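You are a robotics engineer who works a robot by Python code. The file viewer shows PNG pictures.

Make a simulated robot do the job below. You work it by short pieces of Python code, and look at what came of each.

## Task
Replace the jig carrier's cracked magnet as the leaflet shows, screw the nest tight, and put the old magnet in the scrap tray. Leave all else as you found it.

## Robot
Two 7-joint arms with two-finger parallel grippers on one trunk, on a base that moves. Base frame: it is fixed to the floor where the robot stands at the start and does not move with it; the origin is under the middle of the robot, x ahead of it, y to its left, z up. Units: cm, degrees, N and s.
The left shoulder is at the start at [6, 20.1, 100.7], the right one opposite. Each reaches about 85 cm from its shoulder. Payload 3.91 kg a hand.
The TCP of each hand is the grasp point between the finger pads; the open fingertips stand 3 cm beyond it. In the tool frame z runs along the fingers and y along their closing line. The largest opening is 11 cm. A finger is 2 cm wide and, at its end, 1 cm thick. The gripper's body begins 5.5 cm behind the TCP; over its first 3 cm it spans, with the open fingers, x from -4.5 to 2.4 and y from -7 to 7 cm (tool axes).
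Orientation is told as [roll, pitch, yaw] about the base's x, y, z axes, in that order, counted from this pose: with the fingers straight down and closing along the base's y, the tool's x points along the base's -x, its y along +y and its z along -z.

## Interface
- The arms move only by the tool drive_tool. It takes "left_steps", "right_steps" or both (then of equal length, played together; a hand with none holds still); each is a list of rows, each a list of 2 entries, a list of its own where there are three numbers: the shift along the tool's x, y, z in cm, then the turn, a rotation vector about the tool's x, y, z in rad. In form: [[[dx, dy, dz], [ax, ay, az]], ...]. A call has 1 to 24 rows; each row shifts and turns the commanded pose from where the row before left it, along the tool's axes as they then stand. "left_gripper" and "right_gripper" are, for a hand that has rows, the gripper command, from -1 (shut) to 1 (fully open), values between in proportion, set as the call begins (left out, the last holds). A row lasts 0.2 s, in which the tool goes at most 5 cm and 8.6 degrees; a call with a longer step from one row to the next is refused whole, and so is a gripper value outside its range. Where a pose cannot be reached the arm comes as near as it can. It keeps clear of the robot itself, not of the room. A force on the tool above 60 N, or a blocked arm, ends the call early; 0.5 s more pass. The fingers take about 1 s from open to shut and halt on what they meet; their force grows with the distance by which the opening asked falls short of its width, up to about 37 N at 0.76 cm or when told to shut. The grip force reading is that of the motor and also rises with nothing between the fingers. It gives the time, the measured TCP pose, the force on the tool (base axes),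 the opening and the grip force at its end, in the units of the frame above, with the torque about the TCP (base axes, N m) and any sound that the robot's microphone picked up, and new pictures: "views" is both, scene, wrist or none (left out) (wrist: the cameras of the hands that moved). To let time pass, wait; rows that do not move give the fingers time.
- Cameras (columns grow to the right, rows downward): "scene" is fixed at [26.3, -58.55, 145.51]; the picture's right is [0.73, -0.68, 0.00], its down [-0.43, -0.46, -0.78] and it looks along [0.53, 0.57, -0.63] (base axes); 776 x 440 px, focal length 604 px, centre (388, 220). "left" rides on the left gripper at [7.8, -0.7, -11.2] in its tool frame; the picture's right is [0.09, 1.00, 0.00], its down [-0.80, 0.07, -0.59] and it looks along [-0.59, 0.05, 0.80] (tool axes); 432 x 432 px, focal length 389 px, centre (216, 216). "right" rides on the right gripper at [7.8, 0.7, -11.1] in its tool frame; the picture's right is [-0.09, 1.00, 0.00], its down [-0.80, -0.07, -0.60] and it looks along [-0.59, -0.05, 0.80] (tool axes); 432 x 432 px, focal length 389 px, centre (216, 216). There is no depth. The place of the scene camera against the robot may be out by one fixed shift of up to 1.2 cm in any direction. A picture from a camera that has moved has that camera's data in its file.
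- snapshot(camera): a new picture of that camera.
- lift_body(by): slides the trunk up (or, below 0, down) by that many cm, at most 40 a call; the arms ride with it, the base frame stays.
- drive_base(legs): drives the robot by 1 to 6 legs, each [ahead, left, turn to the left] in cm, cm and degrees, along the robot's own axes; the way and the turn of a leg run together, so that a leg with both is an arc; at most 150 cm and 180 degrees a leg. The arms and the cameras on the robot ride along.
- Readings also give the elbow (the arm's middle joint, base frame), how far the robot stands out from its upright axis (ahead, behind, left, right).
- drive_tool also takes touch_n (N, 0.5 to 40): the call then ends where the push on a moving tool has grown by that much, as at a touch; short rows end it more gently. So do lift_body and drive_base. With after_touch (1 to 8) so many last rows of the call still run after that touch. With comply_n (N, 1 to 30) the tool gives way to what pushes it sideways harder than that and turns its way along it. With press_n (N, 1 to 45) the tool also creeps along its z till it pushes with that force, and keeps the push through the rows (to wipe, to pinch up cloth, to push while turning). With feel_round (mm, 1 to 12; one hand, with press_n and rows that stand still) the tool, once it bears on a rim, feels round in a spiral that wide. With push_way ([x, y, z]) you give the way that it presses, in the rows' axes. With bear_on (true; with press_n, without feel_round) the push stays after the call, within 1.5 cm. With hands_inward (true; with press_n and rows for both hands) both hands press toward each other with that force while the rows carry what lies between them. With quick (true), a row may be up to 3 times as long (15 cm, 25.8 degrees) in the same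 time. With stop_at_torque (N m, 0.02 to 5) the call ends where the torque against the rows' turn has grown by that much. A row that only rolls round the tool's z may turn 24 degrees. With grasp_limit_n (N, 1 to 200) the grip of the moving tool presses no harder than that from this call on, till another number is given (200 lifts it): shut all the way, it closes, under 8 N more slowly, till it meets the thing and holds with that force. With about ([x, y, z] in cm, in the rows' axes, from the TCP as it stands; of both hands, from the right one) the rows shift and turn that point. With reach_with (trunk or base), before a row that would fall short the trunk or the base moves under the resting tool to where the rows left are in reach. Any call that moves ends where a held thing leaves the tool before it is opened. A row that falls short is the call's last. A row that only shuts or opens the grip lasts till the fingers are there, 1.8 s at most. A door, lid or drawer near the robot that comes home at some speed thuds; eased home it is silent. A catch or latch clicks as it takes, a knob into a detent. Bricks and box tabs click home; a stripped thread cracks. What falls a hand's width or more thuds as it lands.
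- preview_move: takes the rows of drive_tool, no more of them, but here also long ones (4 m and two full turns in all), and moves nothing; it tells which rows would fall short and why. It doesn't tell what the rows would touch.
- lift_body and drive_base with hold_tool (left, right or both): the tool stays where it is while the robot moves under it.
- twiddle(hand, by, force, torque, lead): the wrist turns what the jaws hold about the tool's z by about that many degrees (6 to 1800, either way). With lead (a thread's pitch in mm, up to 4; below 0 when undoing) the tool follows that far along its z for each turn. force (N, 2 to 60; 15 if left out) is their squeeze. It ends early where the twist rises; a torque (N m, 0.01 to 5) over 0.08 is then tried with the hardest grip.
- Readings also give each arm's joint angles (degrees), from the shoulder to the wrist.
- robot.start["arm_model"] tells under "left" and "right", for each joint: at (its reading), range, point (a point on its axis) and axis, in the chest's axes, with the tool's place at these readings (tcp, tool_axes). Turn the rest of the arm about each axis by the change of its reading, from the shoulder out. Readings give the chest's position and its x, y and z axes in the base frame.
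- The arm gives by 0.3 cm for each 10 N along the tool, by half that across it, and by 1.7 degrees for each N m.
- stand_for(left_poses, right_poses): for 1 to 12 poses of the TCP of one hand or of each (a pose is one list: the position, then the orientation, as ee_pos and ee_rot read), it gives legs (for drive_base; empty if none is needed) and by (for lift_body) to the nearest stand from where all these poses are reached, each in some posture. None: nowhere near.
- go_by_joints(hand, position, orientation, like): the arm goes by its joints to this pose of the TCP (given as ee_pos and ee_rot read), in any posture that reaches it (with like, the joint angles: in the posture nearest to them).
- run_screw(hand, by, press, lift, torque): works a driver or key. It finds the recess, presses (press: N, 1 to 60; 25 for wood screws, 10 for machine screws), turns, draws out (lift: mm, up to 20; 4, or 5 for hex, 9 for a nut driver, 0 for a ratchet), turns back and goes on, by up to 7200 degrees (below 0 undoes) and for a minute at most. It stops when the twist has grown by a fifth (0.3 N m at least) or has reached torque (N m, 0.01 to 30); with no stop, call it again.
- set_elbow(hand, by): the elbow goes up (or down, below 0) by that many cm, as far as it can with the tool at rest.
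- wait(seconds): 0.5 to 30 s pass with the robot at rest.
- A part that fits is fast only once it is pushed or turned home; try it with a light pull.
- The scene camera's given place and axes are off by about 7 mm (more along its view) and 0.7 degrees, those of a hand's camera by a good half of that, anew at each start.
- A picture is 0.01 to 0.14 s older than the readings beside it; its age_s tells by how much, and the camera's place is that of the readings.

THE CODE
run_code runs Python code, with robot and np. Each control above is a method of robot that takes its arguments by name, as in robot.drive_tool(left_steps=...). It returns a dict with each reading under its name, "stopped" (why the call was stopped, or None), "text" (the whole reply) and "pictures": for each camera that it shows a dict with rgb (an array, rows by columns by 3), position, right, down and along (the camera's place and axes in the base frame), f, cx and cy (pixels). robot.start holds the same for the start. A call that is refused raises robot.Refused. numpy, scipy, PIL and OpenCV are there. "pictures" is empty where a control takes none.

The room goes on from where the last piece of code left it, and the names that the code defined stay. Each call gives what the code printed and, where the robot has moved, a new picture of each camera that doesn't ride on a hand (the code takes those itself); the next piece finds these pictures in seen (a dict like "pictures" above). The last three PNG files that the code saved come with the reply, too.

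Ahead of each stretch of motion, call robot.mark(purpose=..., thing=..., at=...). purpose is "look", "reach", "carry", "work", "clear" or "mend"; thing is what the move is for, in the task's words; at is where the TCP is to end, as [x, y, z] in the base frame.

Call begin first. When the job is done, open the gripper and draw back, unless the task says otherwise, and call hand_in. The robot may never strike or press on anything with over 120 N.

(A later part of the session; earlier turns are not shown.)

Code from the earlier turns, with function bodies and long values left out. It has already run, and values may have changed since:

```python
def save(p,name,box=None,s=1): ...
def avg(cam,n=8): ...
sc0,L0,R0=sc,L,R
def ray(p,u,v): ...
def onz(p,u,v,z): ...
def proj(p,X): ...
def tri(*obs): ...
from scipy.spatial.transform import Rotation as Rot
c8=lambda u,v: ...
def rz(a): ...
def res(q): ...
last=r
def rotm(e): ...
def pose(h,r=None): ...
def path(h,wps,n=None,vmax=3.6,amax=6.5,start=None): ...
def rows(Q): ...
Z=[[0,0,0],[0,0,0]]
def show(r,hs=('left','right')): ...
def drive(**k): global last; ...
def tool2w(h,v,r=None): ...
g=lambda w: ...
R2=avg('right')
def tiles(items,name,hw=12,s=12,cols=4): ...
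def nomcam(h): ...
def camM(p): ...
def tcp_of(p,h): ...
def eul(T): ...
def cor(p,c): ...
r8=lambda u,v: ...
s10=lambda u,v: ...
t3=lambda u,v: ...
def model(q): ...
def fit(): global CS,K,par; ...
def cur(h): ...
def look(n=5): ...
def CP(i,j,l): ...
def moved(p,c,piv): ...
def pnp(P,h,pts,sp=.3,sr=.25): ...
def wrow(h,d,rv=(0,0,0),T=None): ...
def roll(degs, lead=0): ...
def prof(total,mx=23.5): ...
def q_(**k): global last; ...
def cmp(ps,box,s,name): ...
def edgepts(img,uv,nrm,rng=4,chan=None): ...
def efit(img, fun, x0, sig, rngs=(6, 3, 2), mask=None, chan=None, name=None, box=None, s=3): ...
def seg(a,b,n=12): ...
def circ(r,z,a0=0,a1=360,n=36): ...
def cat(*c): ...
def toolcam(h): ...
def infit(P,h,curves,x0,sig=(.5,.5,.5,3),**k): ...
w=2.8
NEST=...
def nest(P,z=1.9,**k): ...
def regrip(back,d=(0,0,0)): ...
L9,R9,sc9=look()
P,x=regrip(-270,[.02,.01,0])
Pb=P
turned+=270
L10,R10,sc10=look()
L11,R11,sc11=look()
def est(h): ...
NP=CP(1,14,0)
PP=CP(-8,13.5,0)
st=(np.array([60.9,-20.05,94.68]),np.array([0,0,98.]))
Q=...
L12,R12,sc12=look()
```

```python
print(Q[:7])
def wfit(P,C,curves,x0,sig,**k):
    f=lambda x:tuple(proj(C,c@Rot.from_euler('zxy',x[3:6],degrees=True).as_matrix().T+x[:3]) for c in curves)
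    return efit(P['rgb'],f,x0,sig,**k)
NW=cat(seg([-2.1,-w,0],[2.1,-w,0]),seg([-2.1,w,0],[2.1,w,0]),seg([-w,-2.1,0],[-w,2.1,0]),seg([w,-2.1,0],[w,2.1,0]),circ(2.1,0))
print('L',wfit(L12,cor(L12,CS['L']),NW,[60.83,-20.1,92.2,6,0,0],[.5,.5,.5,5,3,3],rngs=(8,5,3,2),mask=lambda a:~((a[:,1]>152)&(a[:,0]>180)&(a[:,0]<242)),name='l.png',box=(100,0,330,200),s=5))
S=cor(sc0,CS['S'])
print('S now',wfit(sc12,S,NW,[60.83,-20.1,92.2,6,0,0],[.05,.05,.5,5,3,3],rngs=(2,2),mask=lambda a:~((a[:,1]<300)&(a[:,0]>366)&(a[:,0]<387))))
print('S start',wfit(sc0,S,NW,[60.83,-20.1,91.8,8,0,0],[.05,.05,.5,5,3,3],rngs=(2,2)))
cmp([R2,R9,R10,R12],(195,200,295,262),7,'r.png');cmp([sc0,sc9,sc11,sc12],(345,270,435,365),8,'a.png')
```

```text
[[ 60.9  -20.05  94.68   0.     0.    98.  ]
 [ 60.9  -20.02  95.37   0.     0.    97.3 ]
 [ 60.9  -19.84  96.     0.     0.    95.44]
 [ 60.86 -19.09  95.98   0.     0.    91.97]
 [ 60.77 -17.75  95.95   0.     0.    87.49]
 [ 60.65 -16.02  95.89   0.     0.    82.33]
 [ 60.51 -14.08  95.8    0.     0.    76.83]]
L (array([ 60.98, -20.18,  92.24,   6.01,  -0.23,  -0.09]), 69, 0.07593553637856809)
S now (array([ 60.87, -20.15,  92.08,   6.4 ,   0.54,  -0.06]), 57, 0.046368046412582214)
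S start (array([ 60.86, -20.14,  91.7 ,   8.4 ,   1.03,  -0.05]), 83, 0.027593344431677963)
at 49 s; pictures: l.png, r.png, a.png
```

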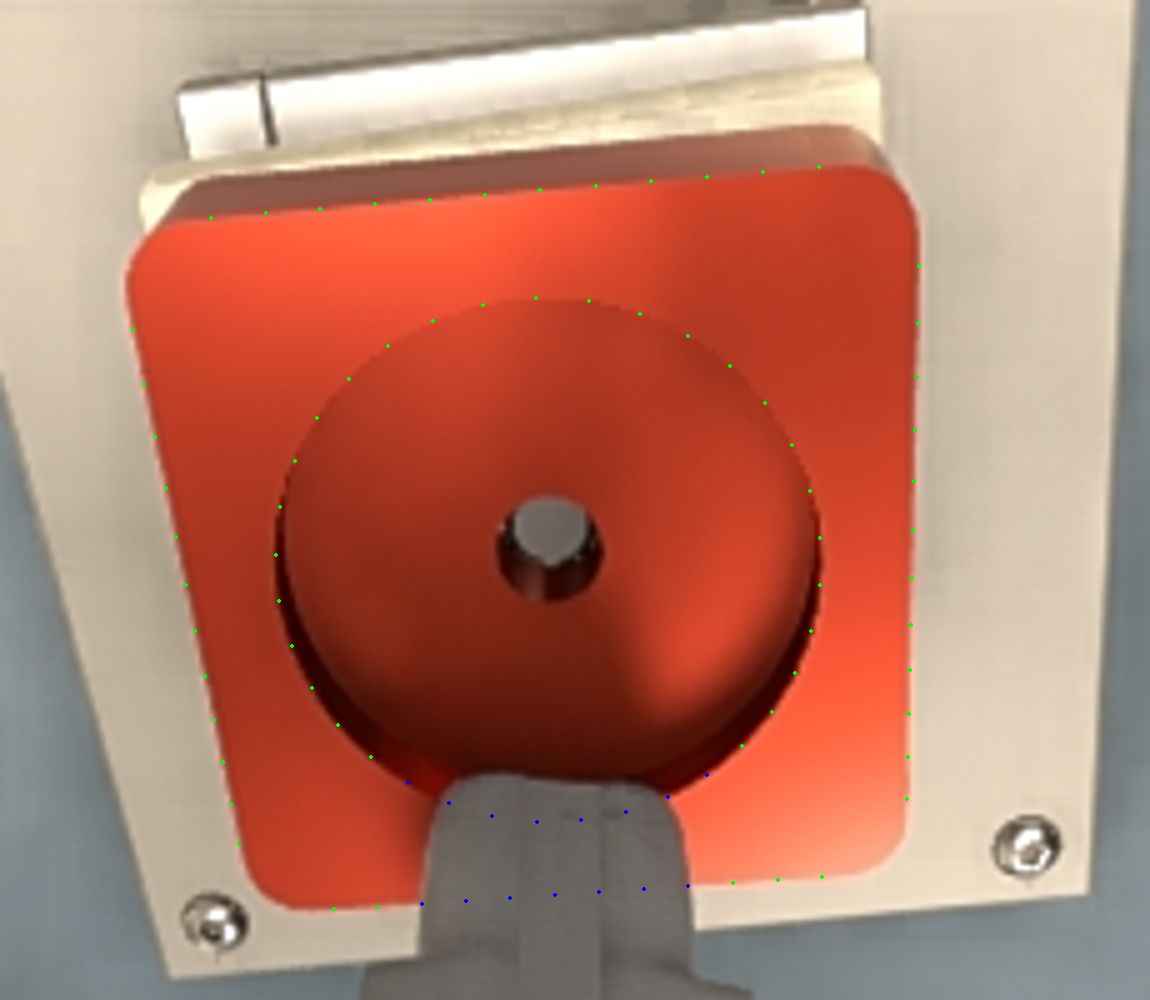

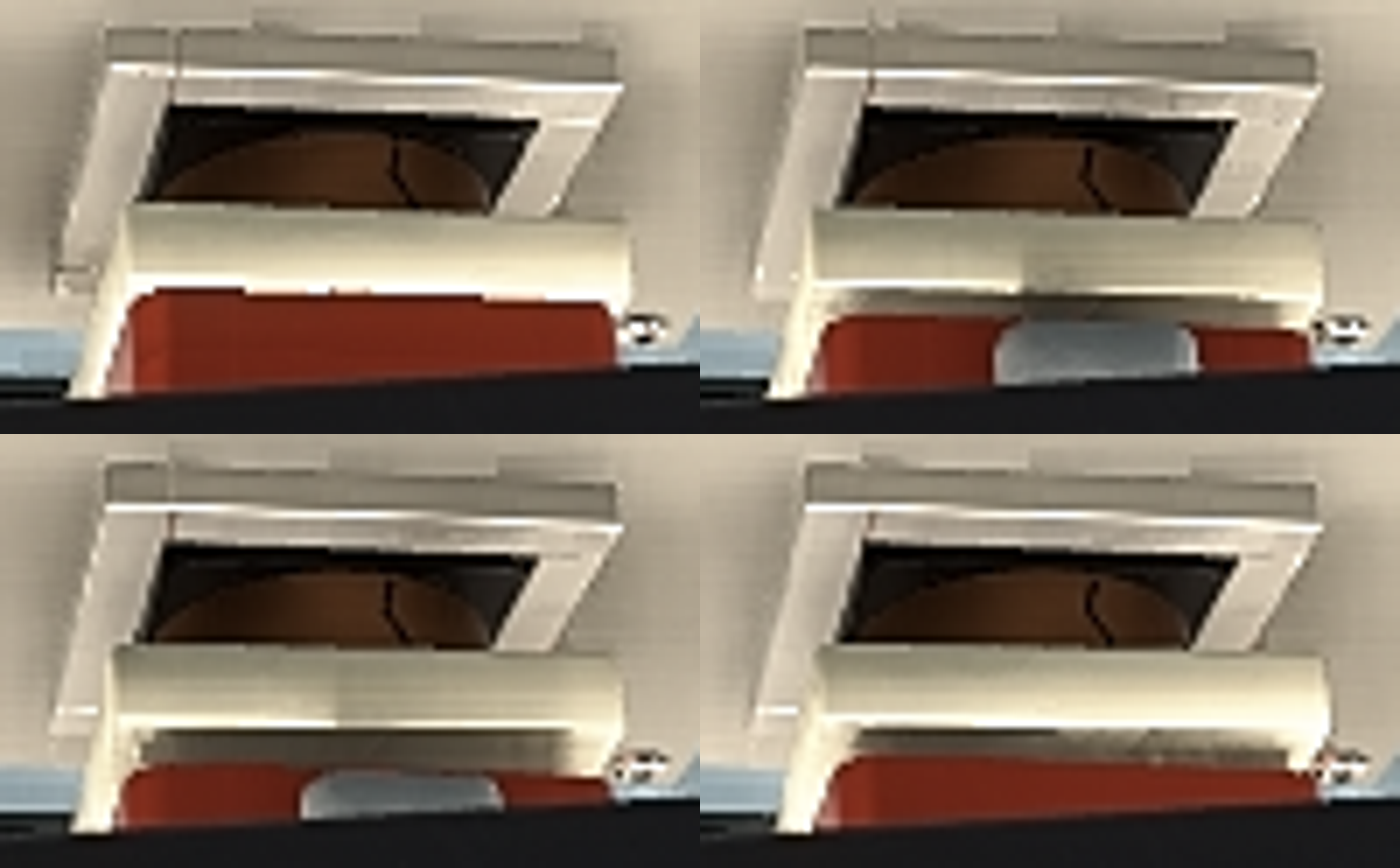

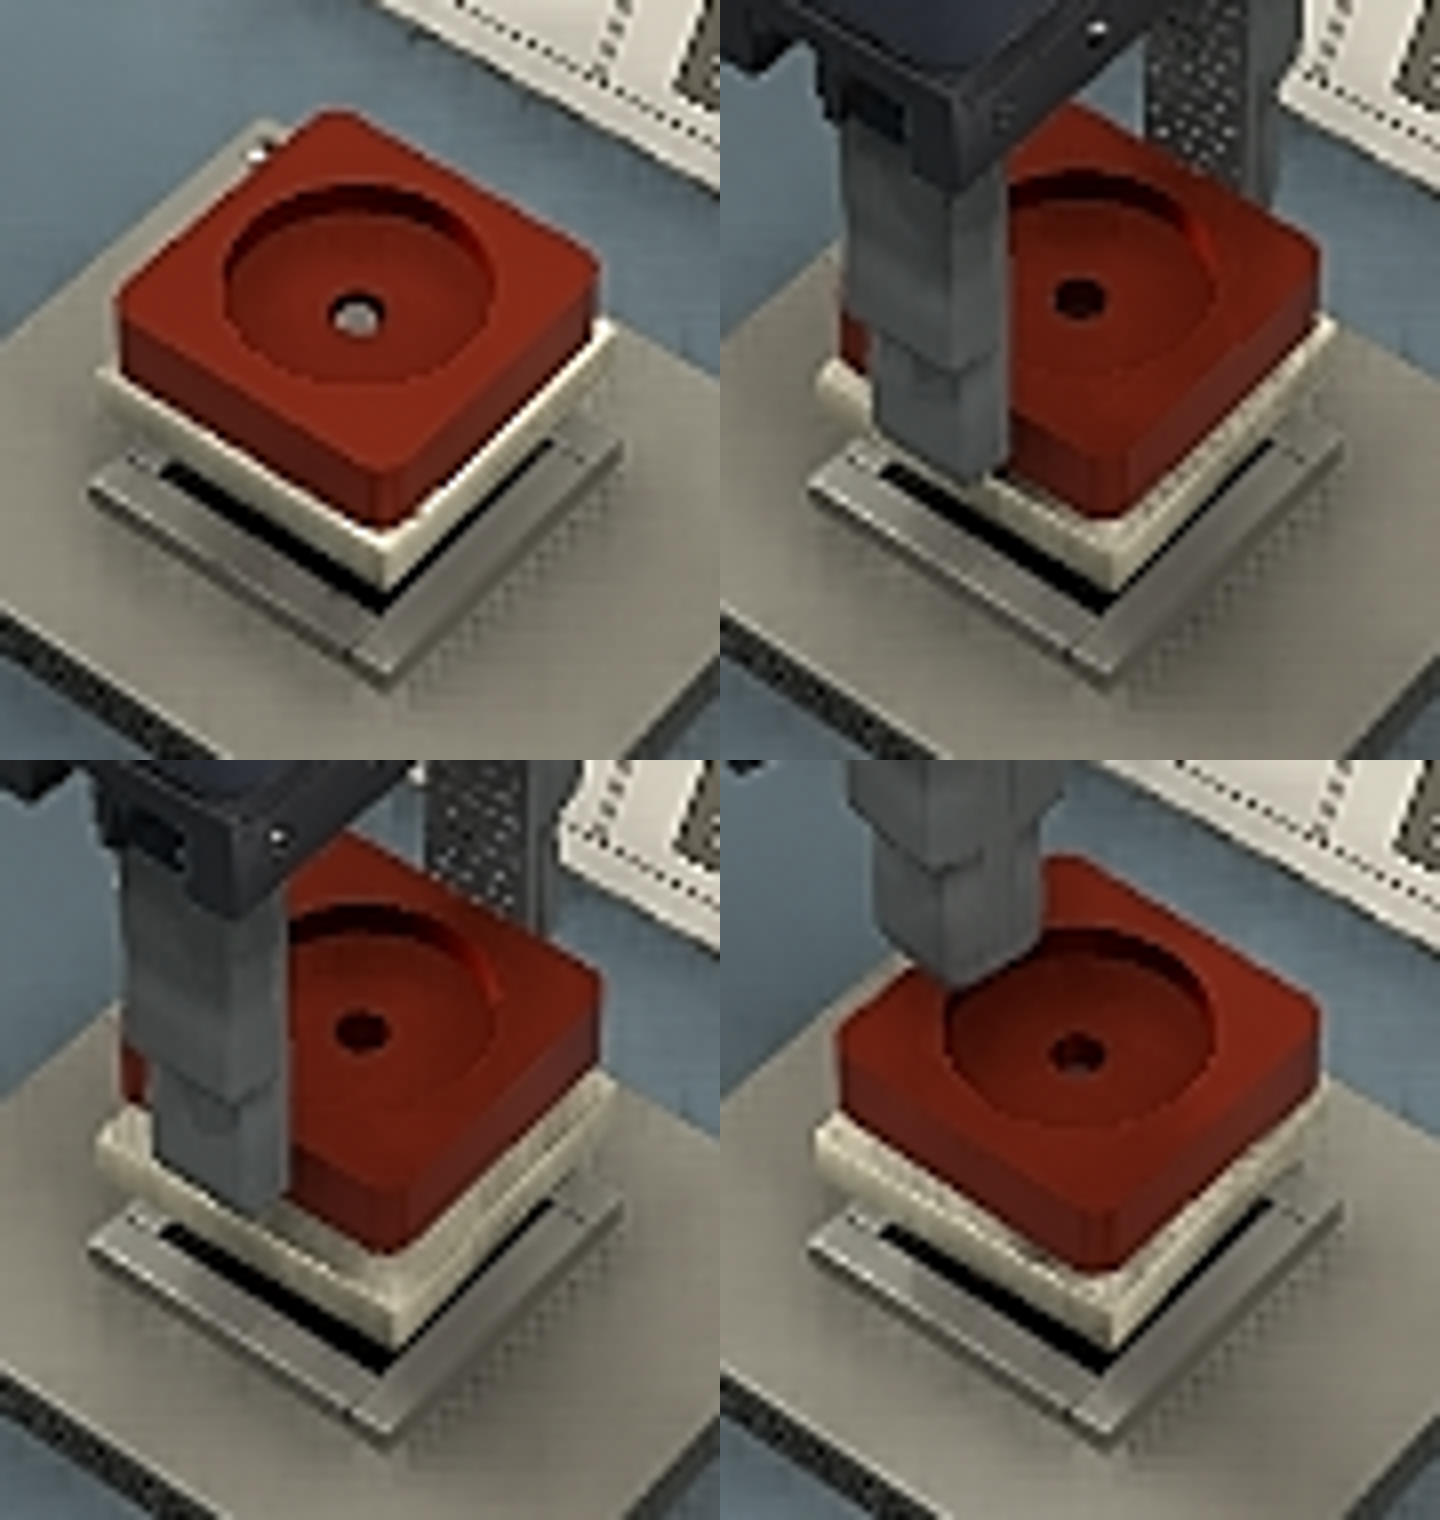

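```python
def ok(r):
    assert not r['stopped'],r['stopped'];return r
robot.mark(purpose='mend',thing='nest',at=[60.9,-20.1,93.9])
Q=path('left',[([60.85,-17.7,96.0],[0,0,87.5],3),([60.9,-20.1,95.9],[0,0,96])],n=6,start=est('left'))
ok(drive(left_steps=rows(Q),left_gripper=g(7.6)))
P=avg('left',4);x=nest(P,3.7,rngs=(9,5,3,2),name='l.png',s=2)
assert last['left_finger_gap']>7 and np.abs(x[:2]).max()<.5 and abs(x[2]-3.7)<.4
dz=x[2]-1.7
ok(drive(left_steps=[[[x[0]*f,x[1]*f,dz*f],[0,0,np.radians(x[3])*f]] for f in(.2,.35,.3,.15)]))
P=avg('left',4);x=nest(P,1.7)
assert np.abs(x[:2]).max()<.2
ok(drive(left_steps=[[[x[0],x[1],0],[0,0,0]],Z,Z,Z],left_gripper=-1))
L13,R13,sc13=look();nest(L13,1.7,name='l.png',s=2)
```

```text
t 50.9 stopped None
left [61.01, -20.12, 95.88] [-0.1, 0.1, 95.9] F [0.5, 0.9, 0.5] T [0.02, -0.02, 0.03] gap 7.6 grip 0.0 q [-48.0, 48.2, -22.3, 76.8, -0.6, 67.7, 119.5]
  > left joints allow a turn about the tool's z of: [330.0, -80.0]
nest top in tool [-0.06  0.05  3.62 -0.25] 68 0.21
t 52.0 stopped None
left [60.87, -19.98, 93.97] [-0.1, 0.1, 95.9] F [-0.3, 0.1, 0.2] T [-0.01, 0.0, 0.01] gap 7.6 grip 0.0 q [-47.5, 49.3, -22.2, 78.6, -0.5, 64.8, 119.3]
  > left joints allow a turn about the tool's z of: [330.0, -80.0]
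nest top in tool [ 0.06 -0.01  1.7  -0.25] 68 0.25
t 53.6 stopped None
left [60.88, -20.11, 94.1] [-0.1, 0.3, 96.1] F [1.4, -0.7, 1.3] T [-0.02, 0.04, 0.05] gap 5.57 grip 36.6 q [-47.5, 49.2, -22.2, 78.6, -0.3, 64.8, 119.4]
  > left_mean force: [2.1, -1.7, 1.85]
  > right_mean force: [0.22, 0.11, 0.09]
  > left joints allow a turn about the tool's z of: [330.0, -80.0]
nest top in tool [ 0.01  0.01  1.75 -0.23] 66 0.25
at 54 s; pictures: scene, l.png
```

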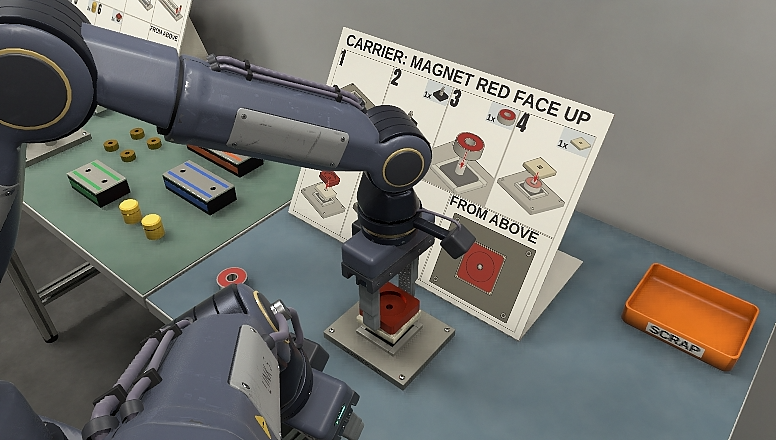

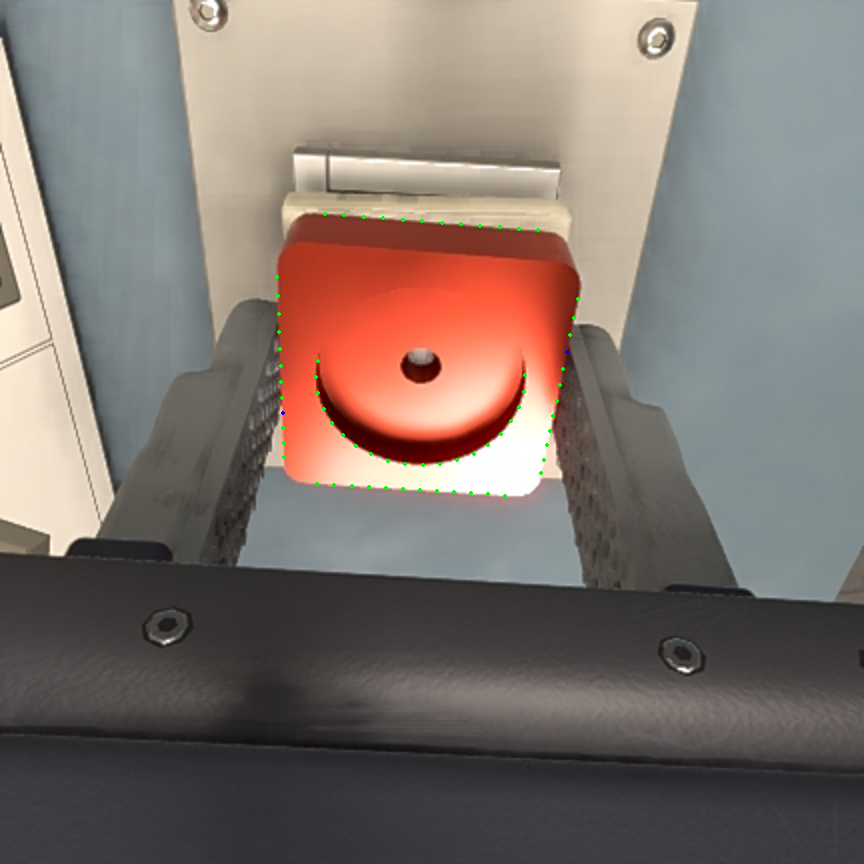

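```python
robot.mark(purpose='mend',thing='nest',at=[60.9,-20.1,94.6])
ok(drive(left_steps=roll([4,7,8,8,8],.4)+[[[0,0,-.25],[0,0,0]]]*2,touch_n=8))
L14,R14,sc14=look();nest(L14,1.7,name='l.png',s=2)
cmp([R13,R14],(195,200,295,262),7,'r.png')
```

```text
t 55.0 stopped stopped in row 5 (left hand): the force on the tool changed by as much as was asked; the commanded pose now lies on the row's line, as far along as the tool got
left [60.71, -19.84, 94.08] [-0.3, -0.6, 107.9] F [2.2, 1.6, 0.5] T [0.16, -0.04, -0.98] gap 5.97 grip 36.5 q [-49.6, 49.8, -25.7, 78.7, 1.6, 65.0, 129.7]
  > left joints allow a turn about the tool's z of: [340.0, -70.0]
  > stopped in row 5 (left hand): the force on the tool changed by as much as was asked; the commanded pose now lies on the row's line, as far along as the tool got
Traceback (most recent call last):
  File "code23", line 3, in <module>
    ok(drive(left_steps=roll([4,7,8,8,8],.4)+[[[0,0,-.25],[0,0,0]]]*2,touch_n=8))
    ~~^^^^^^^^^^^^^^^^^^^^^^^^^^^^^^^^^^^^^^^^^^^^^^^^^^^^^^^^^^^^^^^^^^^^^^^^^^^
  File "code22", line 3, in ok
    assert not r['stopped'],r['stopped'];return r
           ^^^^^^^^^^^^^^^^
AssertionError: stopped in row 5 (left hand): the force on the tool changed by as much as was asked; the commanded pose now lies on the row's line, as far along as the tool got
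at 55 s; pictures: scene
```

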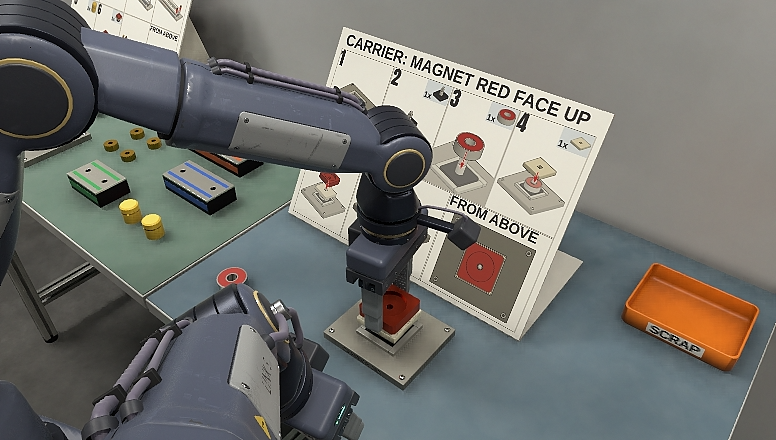

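```python
L14,R14,sc14=look();save(L14,'l.png',s=3)
cmp([R13,R14],(195,200,295,262),7,'r.png');cmp([sc13,sc14],(345,270,435,365),8,'a.png')
r=robot.snapshot(camera='left');print(r['text'])
```

```text
taken
at 55 s; pictures: l.png, r.png, a.png
```

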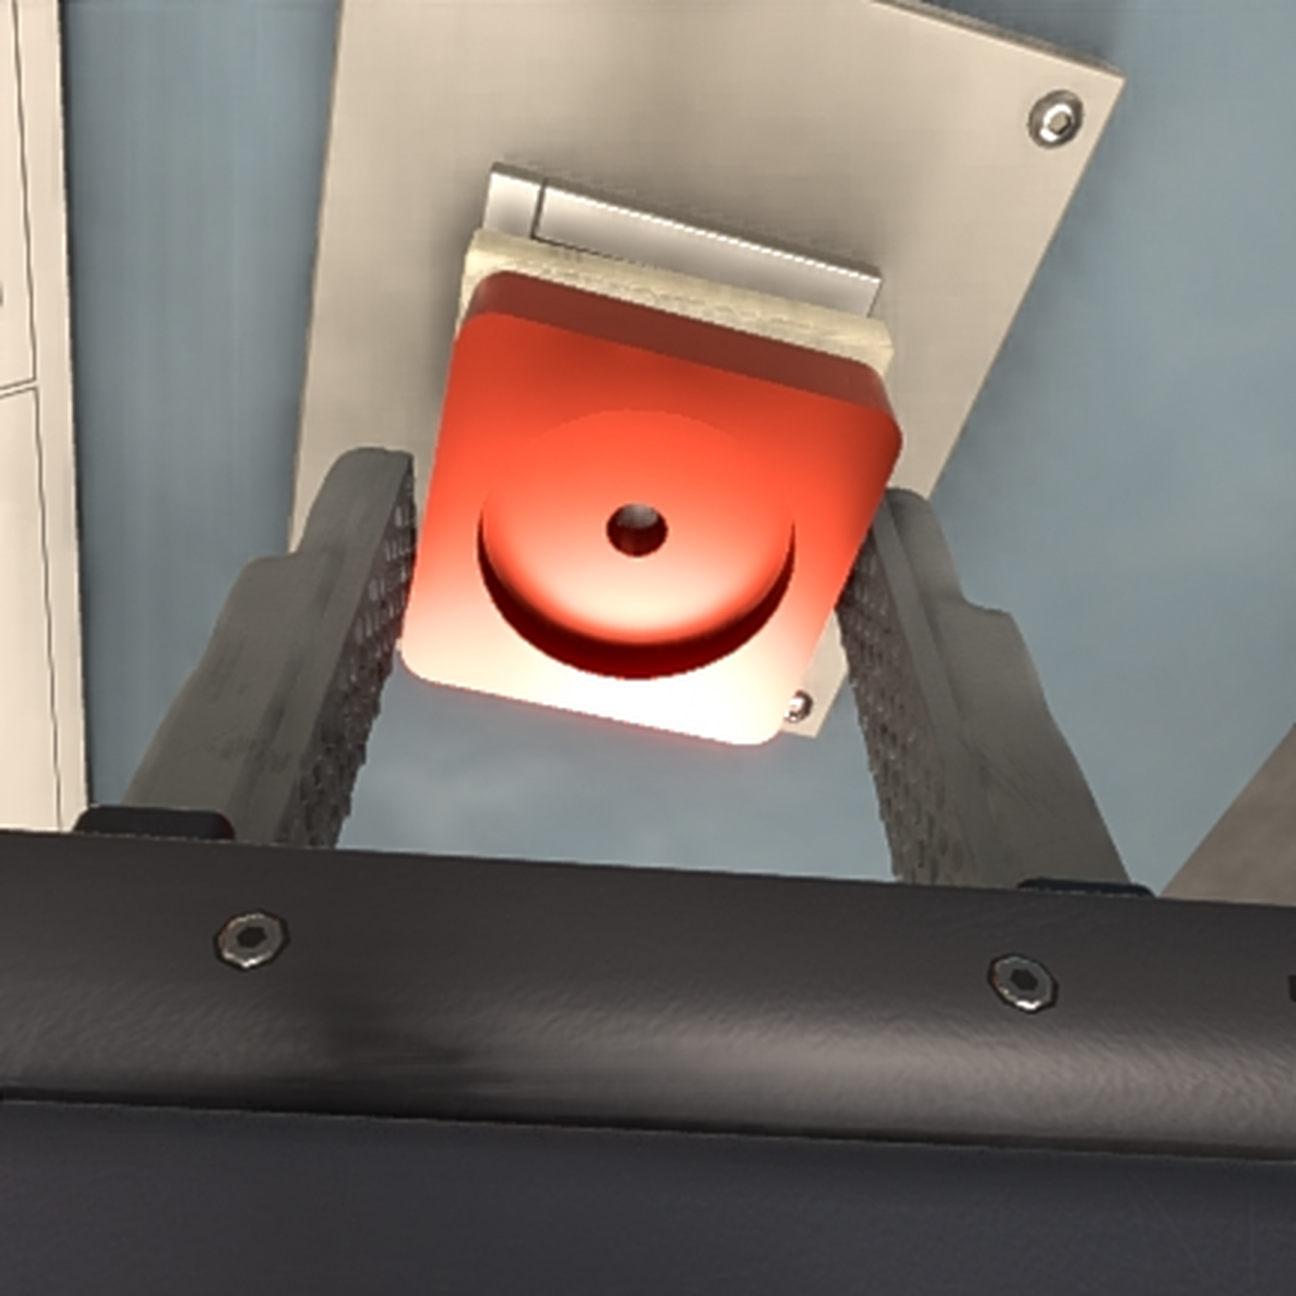

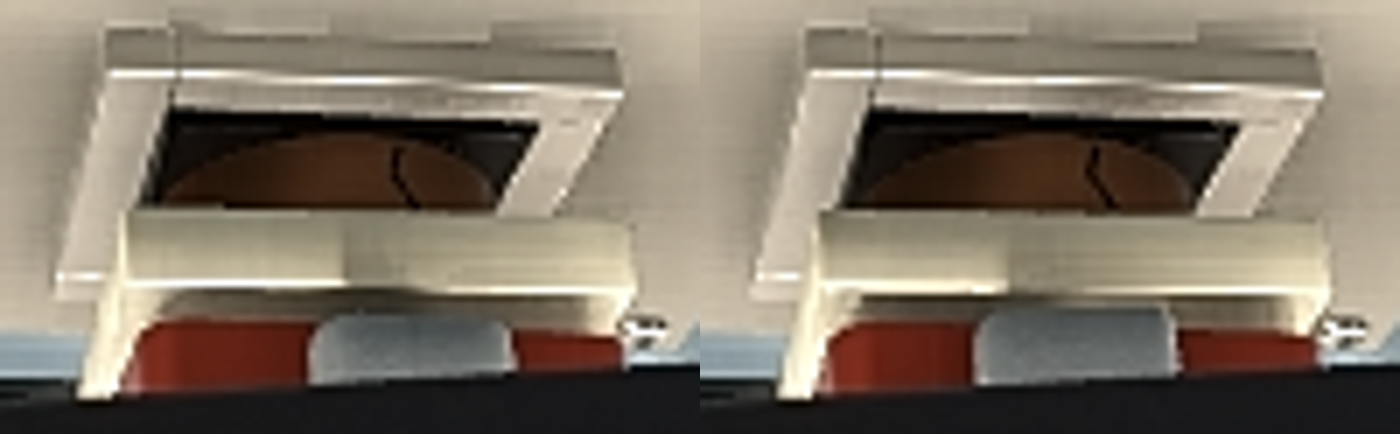

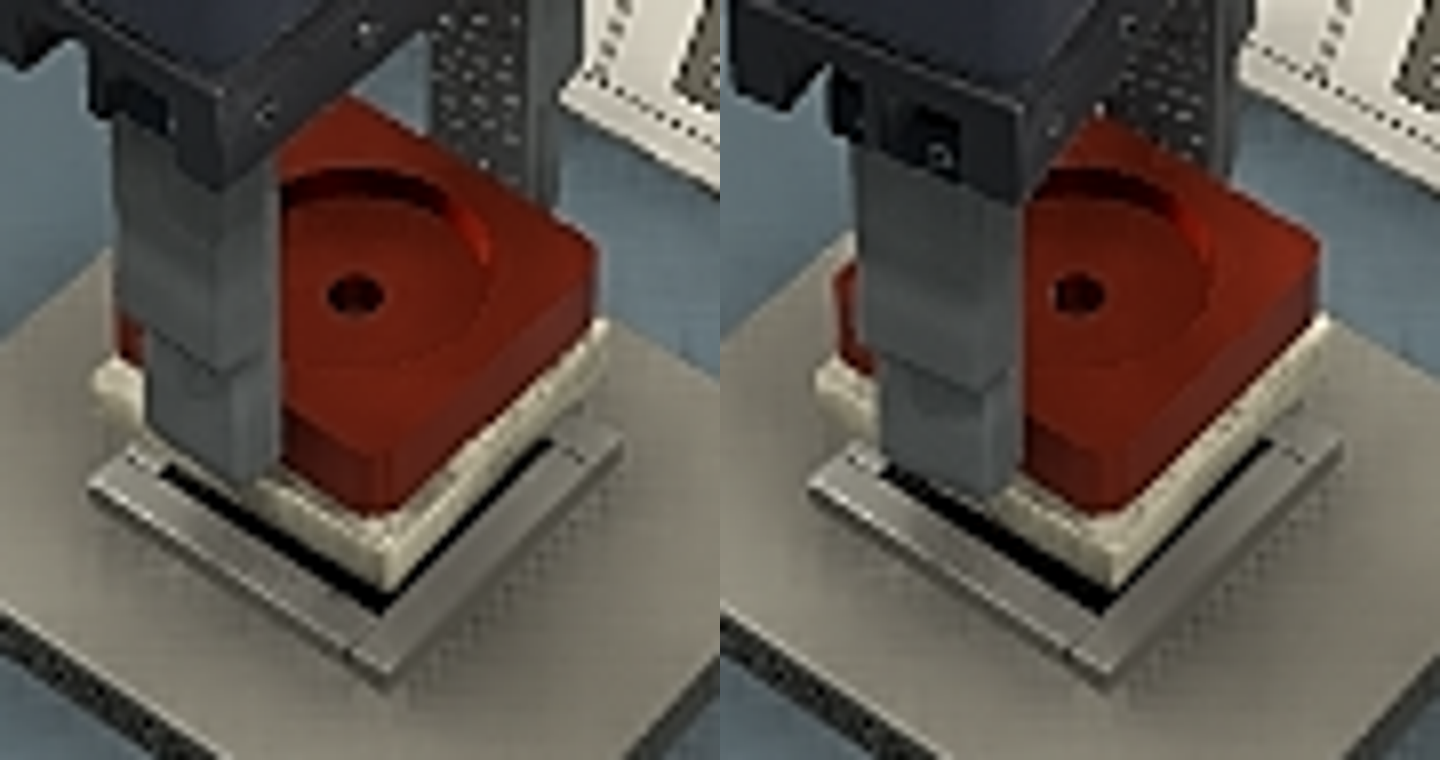

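```python
x,n,e=infit(L14,'left',NEST,[.2,0.05,1.75,10],rngs=(8,5,3,2));print(x,n,e)
a=x[3]+1.0
r=drive(left_steps=roll([-a*.4,-a*.4,-a*.2])+[Z,Z,Z])
L15,R15,sc15=look();nest(L15,1.7)
```

```text
[ 0.32  0.06  1.76 10.25] 65 0.2562299212043727
t 56.4 stopped None
left [60.71, -19.81, 94.1] [-0.1, -0.4, 98.4] F [1.0, 1.2, 0.3] T [0.01, -0.05, 0.03] gap 5.59 grip 31.9 q [-48.1, 49.3, -23.3, 78.7, -0.1, 65.1, 121.3]
  > left_mean force: [1.32, 0.54, 0.13]
  > right_mean force: [-0.13, -0.31, -0.27]
  > left joints allow a turn about the tool's z of: [330.0, -80.0]
nest top in tool [-0.22  0.01  1.69  1.09] 38 0.19
at 56 s; pictures: scene
```

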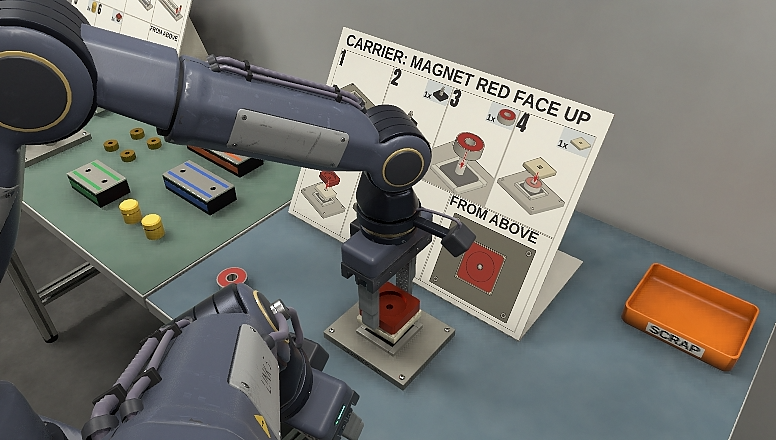

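```python
print(infit(L15,'left',NEST,[.3,0.0,1.75,0]))
r=drive(left_steps=[[[0,0,-.12],[0,0,0]]]*3+[Z,Z,Z],touch_n=8)
L16,R16,sc16=look();print(infit(L16,'left',NEST,[.3,0.0,1.75,0],name='l.png',s=2))
cmp([R15,R16],(195,200,295,262),7,'r.png');cmp([sc15,sc16],(345,270,435,365),8,'a.png')
```

```text
(array([0.35, 0.02, 1.77, 0.88]), 67, 0.2459312343437541)
t 57.8 stopped None
left [60.79, -19.68, 94.42] [0.0, -0.4, 98.4] F [-0.2, -0.2, -0.9] T [-0.02, 0.01, 0.02] gap 5.59 grip 33.0 q [-48.0, 49.2, -23.3, 78.2, -0.1, 65.7, 121.2]
  > left_mean force: [-0.09, 0.16, -1.05]
  > right_mean force: [-0.1, 0.12, -0.03]
  > left joints allow a turn about the tool's z of: [330.0, -80.0]
(array([0.35, 0.02, 1.77, 0.87]), 67, 0.2430571663940142)
at 58 s; pictures: scene, l.png, r.png, a.png
```

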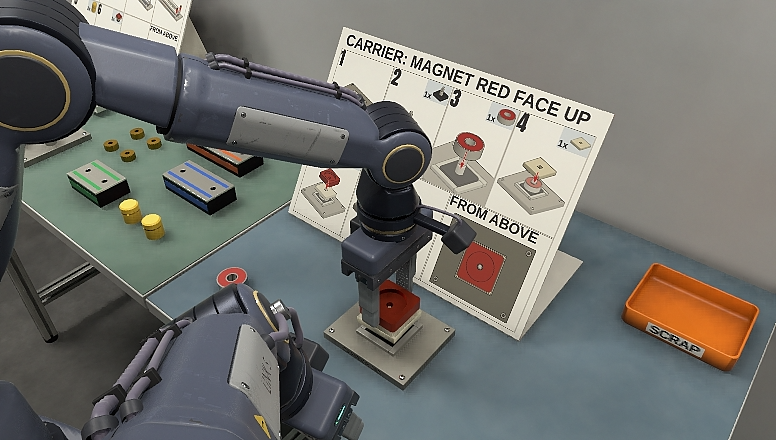

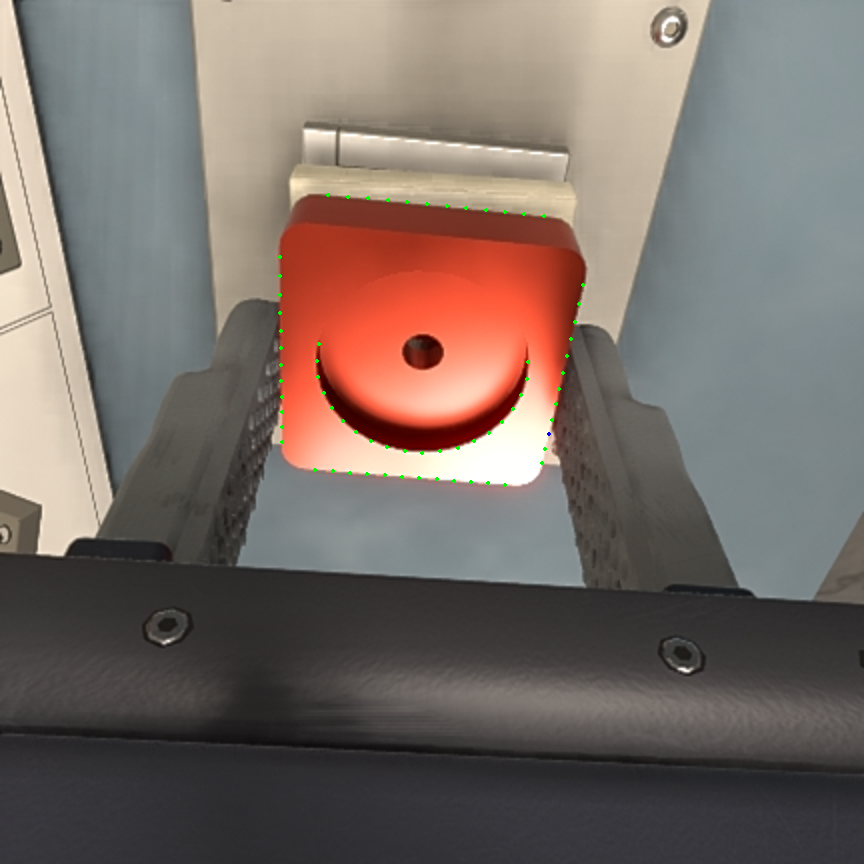

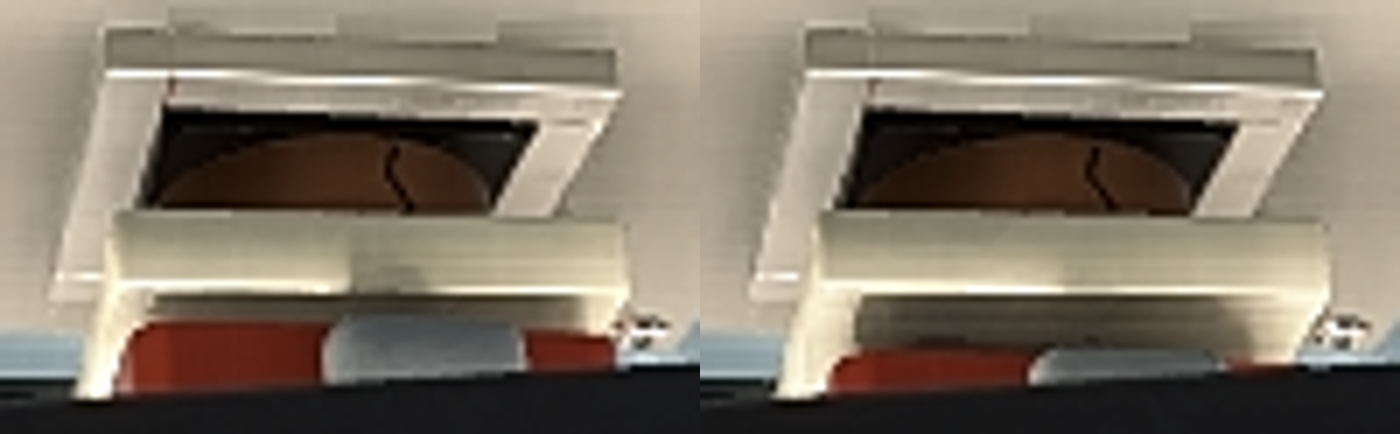

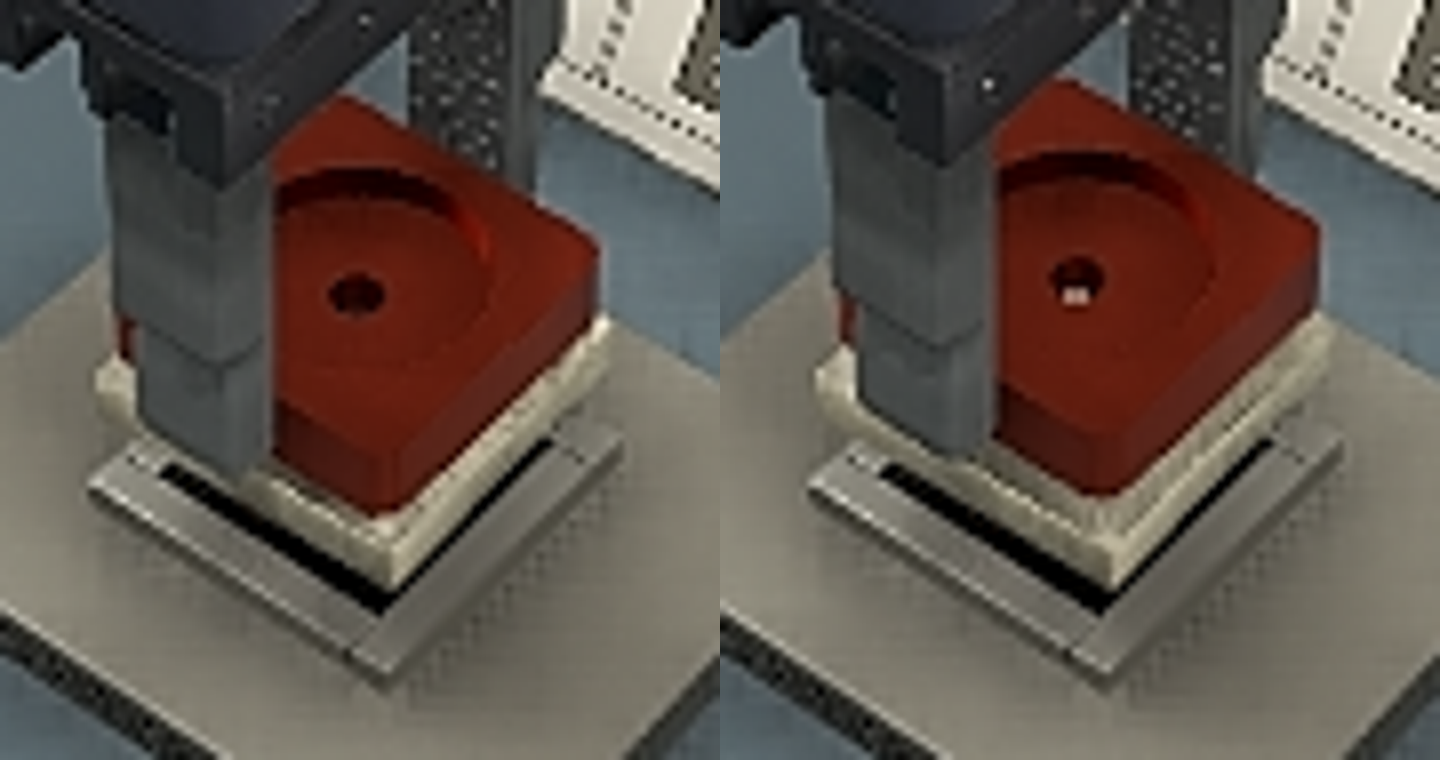

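```python
NP=CP(2,14,0)
robot.mark(purpose='carry',thing='nest',at=[NP[0],NP[1],89.3])
T=rotm([0,0,98.4])
rw=[wrow('left',d,T=T) for d in [[0,0,.3]]+[[0,0,.5]]*7+[[0,.1,.4],[0,.25,.25],[0,.4,.1],[0,.5,0]]]
r=drive(left_steps=rw,touch_n=4)
L17,R17,sc17=look();print(infit(L17,'left',NEST,[.3,0.0,1.75,0],name='l.png',s=2))
save(R17,'r.png',(195,200,295,262),12);save(sc17,'a.png',(340,240,450,365),10)
```

```text
t 60.6 stopped None
left [60.84, -18.41, 98.86] [0.0, -0.4, 98.4] F [-0.6, -0.2, -0.7] T [0.0, 0.02, 0.02] gap 5.59 grip 32.7 q [-48.5, 45.3, -24.1, 75.4, -0.9, 72.2, 120.3]
  > left joints allow a turn about the tool's z of: [320.0, -80.0]
(array([0.34, 0.02, 1.77, 0.94]), 67, 0.24583769823886506)
at 61 s; pictures: scene, l.png, r.png, a.png
```

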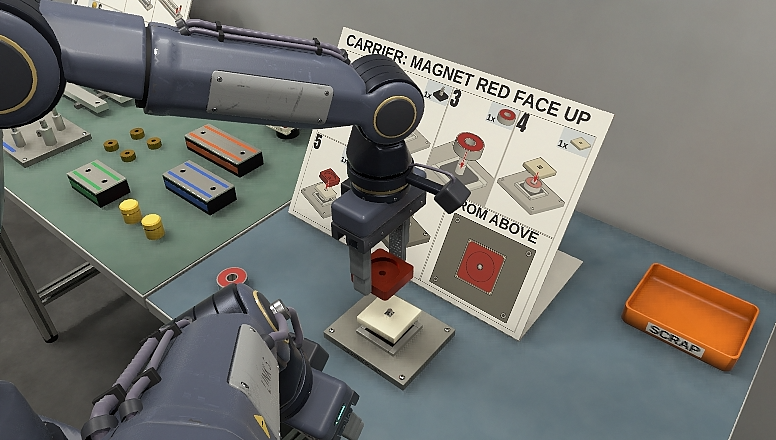

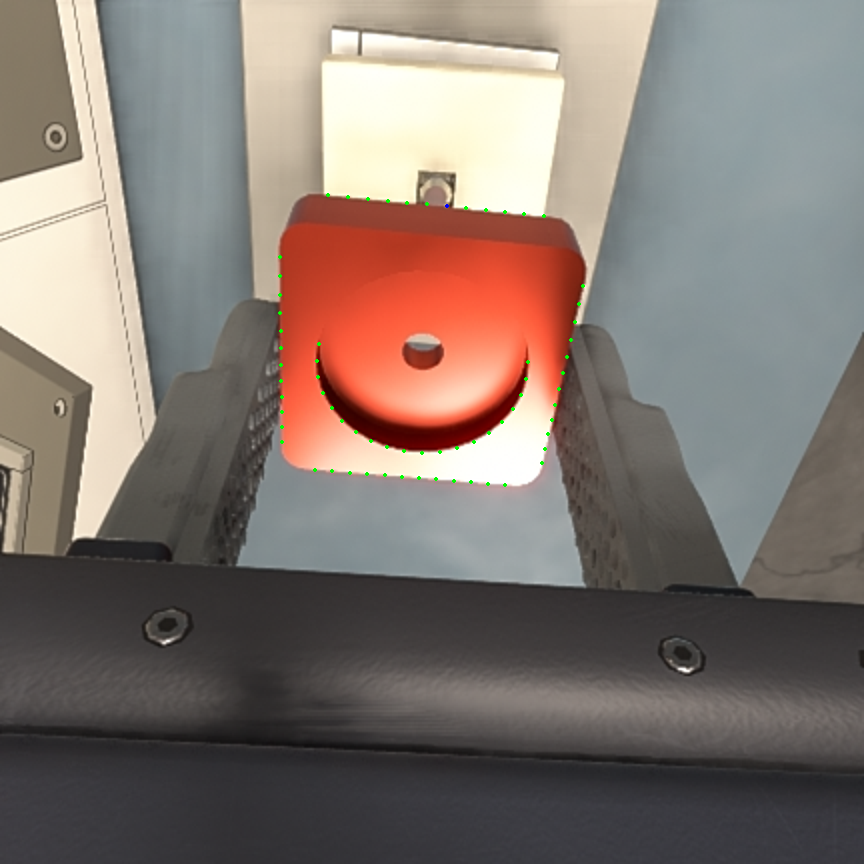

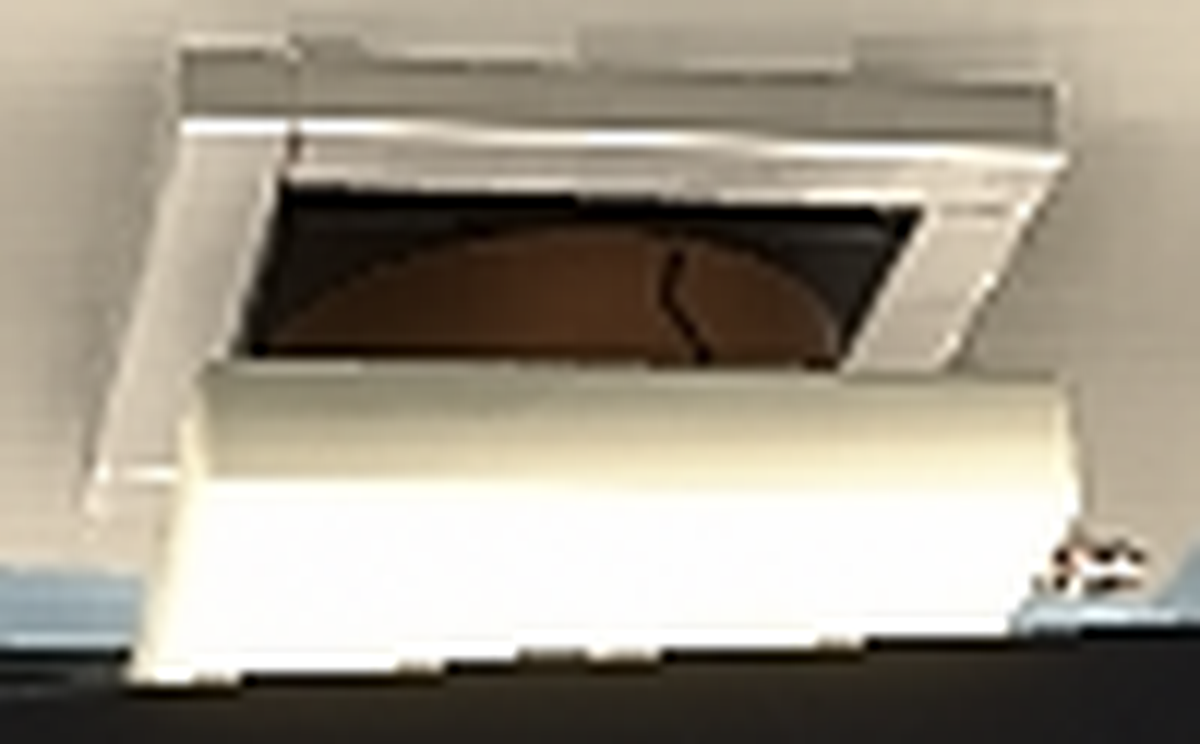

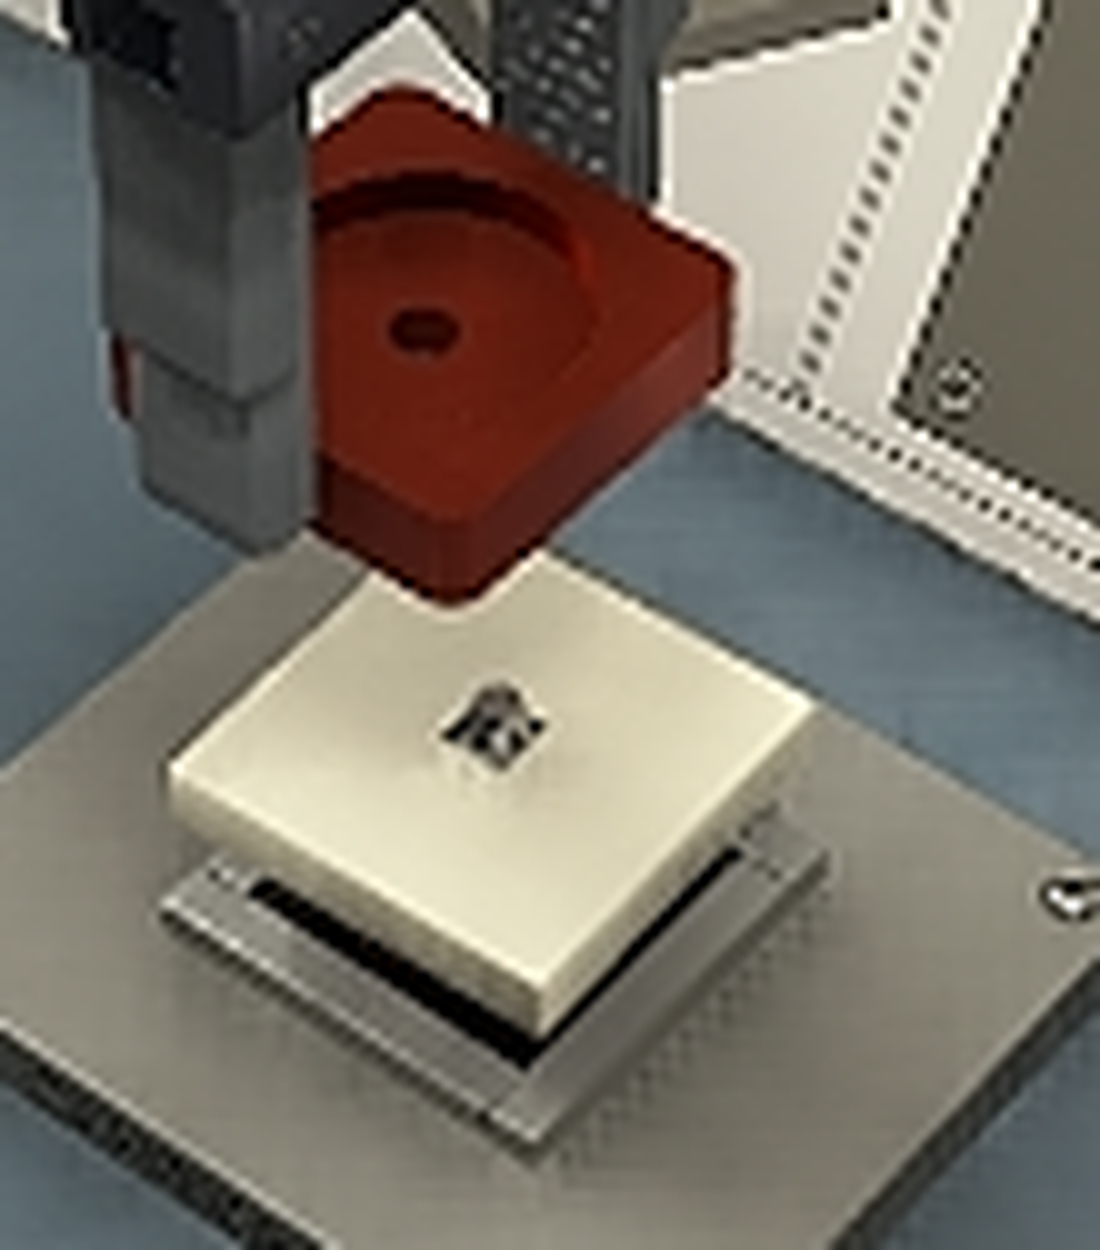

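```python
p,e=est('left')
Q=path('left',[([NP[0]+.1,NP[1]-1.5,95.5],e),([NP[0],NP[1]+.35,92],e),([NP[0],NP[1]+.35,89.9],e,2)],start=(p,e))
ok(drive(left_steps=rows(Q)))
r=drive(left_steps=[[[0,0,.15],[0,0,0]]]*8,touch_n=2.5)
L18,R18,sc18=look();print(infit(L18,'left',NEST,[.3,0.0,1.75,0],name='l.png',s=2),est('left'))
save(sc18,'a.png',(280,230,460,390),7)
pw=2.9
PL=cat(seg([-2.5,-pw,-.9],[2.5,-pw,-.9]),seg([-2.5,pw,0],[2.5,pw,0]),seg([-pw,-2.5,-.9],[-pw,2.5,-.9]),seg([pw,-2.5,0],[pw,2.5,0]))
print('plate',wfit(sc18,S,PL,[60.83,-20.1,90.3,9,0,0],[.3,.3,.05,5,.1,.1],rngs=(2,2)))
```

```text
t 62.7 stopped None
left [60.58, -5.63, 89.89] [0.0, -0.4, 98.4] F [0.0, 0.0, -0.8] T [0.0, 0.01, 0.0] gap 5.59 grip 32.6 q [-35.3, 42.6, -26.5, 90.8, -2.6, 55.0, 106.4]
  > left joints allow a turn about the tool's z of: [320.0, -100.0]
t 64.7 stopped stopped in row 7 (left hand): the force on the tool changed by as much as was asked; the commanded pose now lies on the row's line, as far along as the tool got
left [60.74, -5.7, 89.33] [0.0, -0.4, 98.4] F [0.2, -0.5, -2.1] T [0.01, 0.02, 0.03] gap 5.59 grip 32.6 q [-34.8, 43.5, -26.4, 90.8, -2.4, 54.1, 106.2]
  > left joints allow a turn about the tool's z of: [320.0, -100.0]
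  > stopped in row 7 (left hand): the force on the tool changed by as much as was asked; the commanded pose now lies on the row's line, as far along as the tool got
(array([0.36, 0.02, 1.75, 0.82]), 68, 0.26536086034149514) (array([60.76, -5.71, 89.29]), array([ 0.01, -0.38, 98.42]))
plate (array([ 60.81, -20.15,  90.3 ,   9.22,   0.01,  -0.01]), 43, 0.015403198426952)
at 65 s; pictures: scene, l.png, a.png
```

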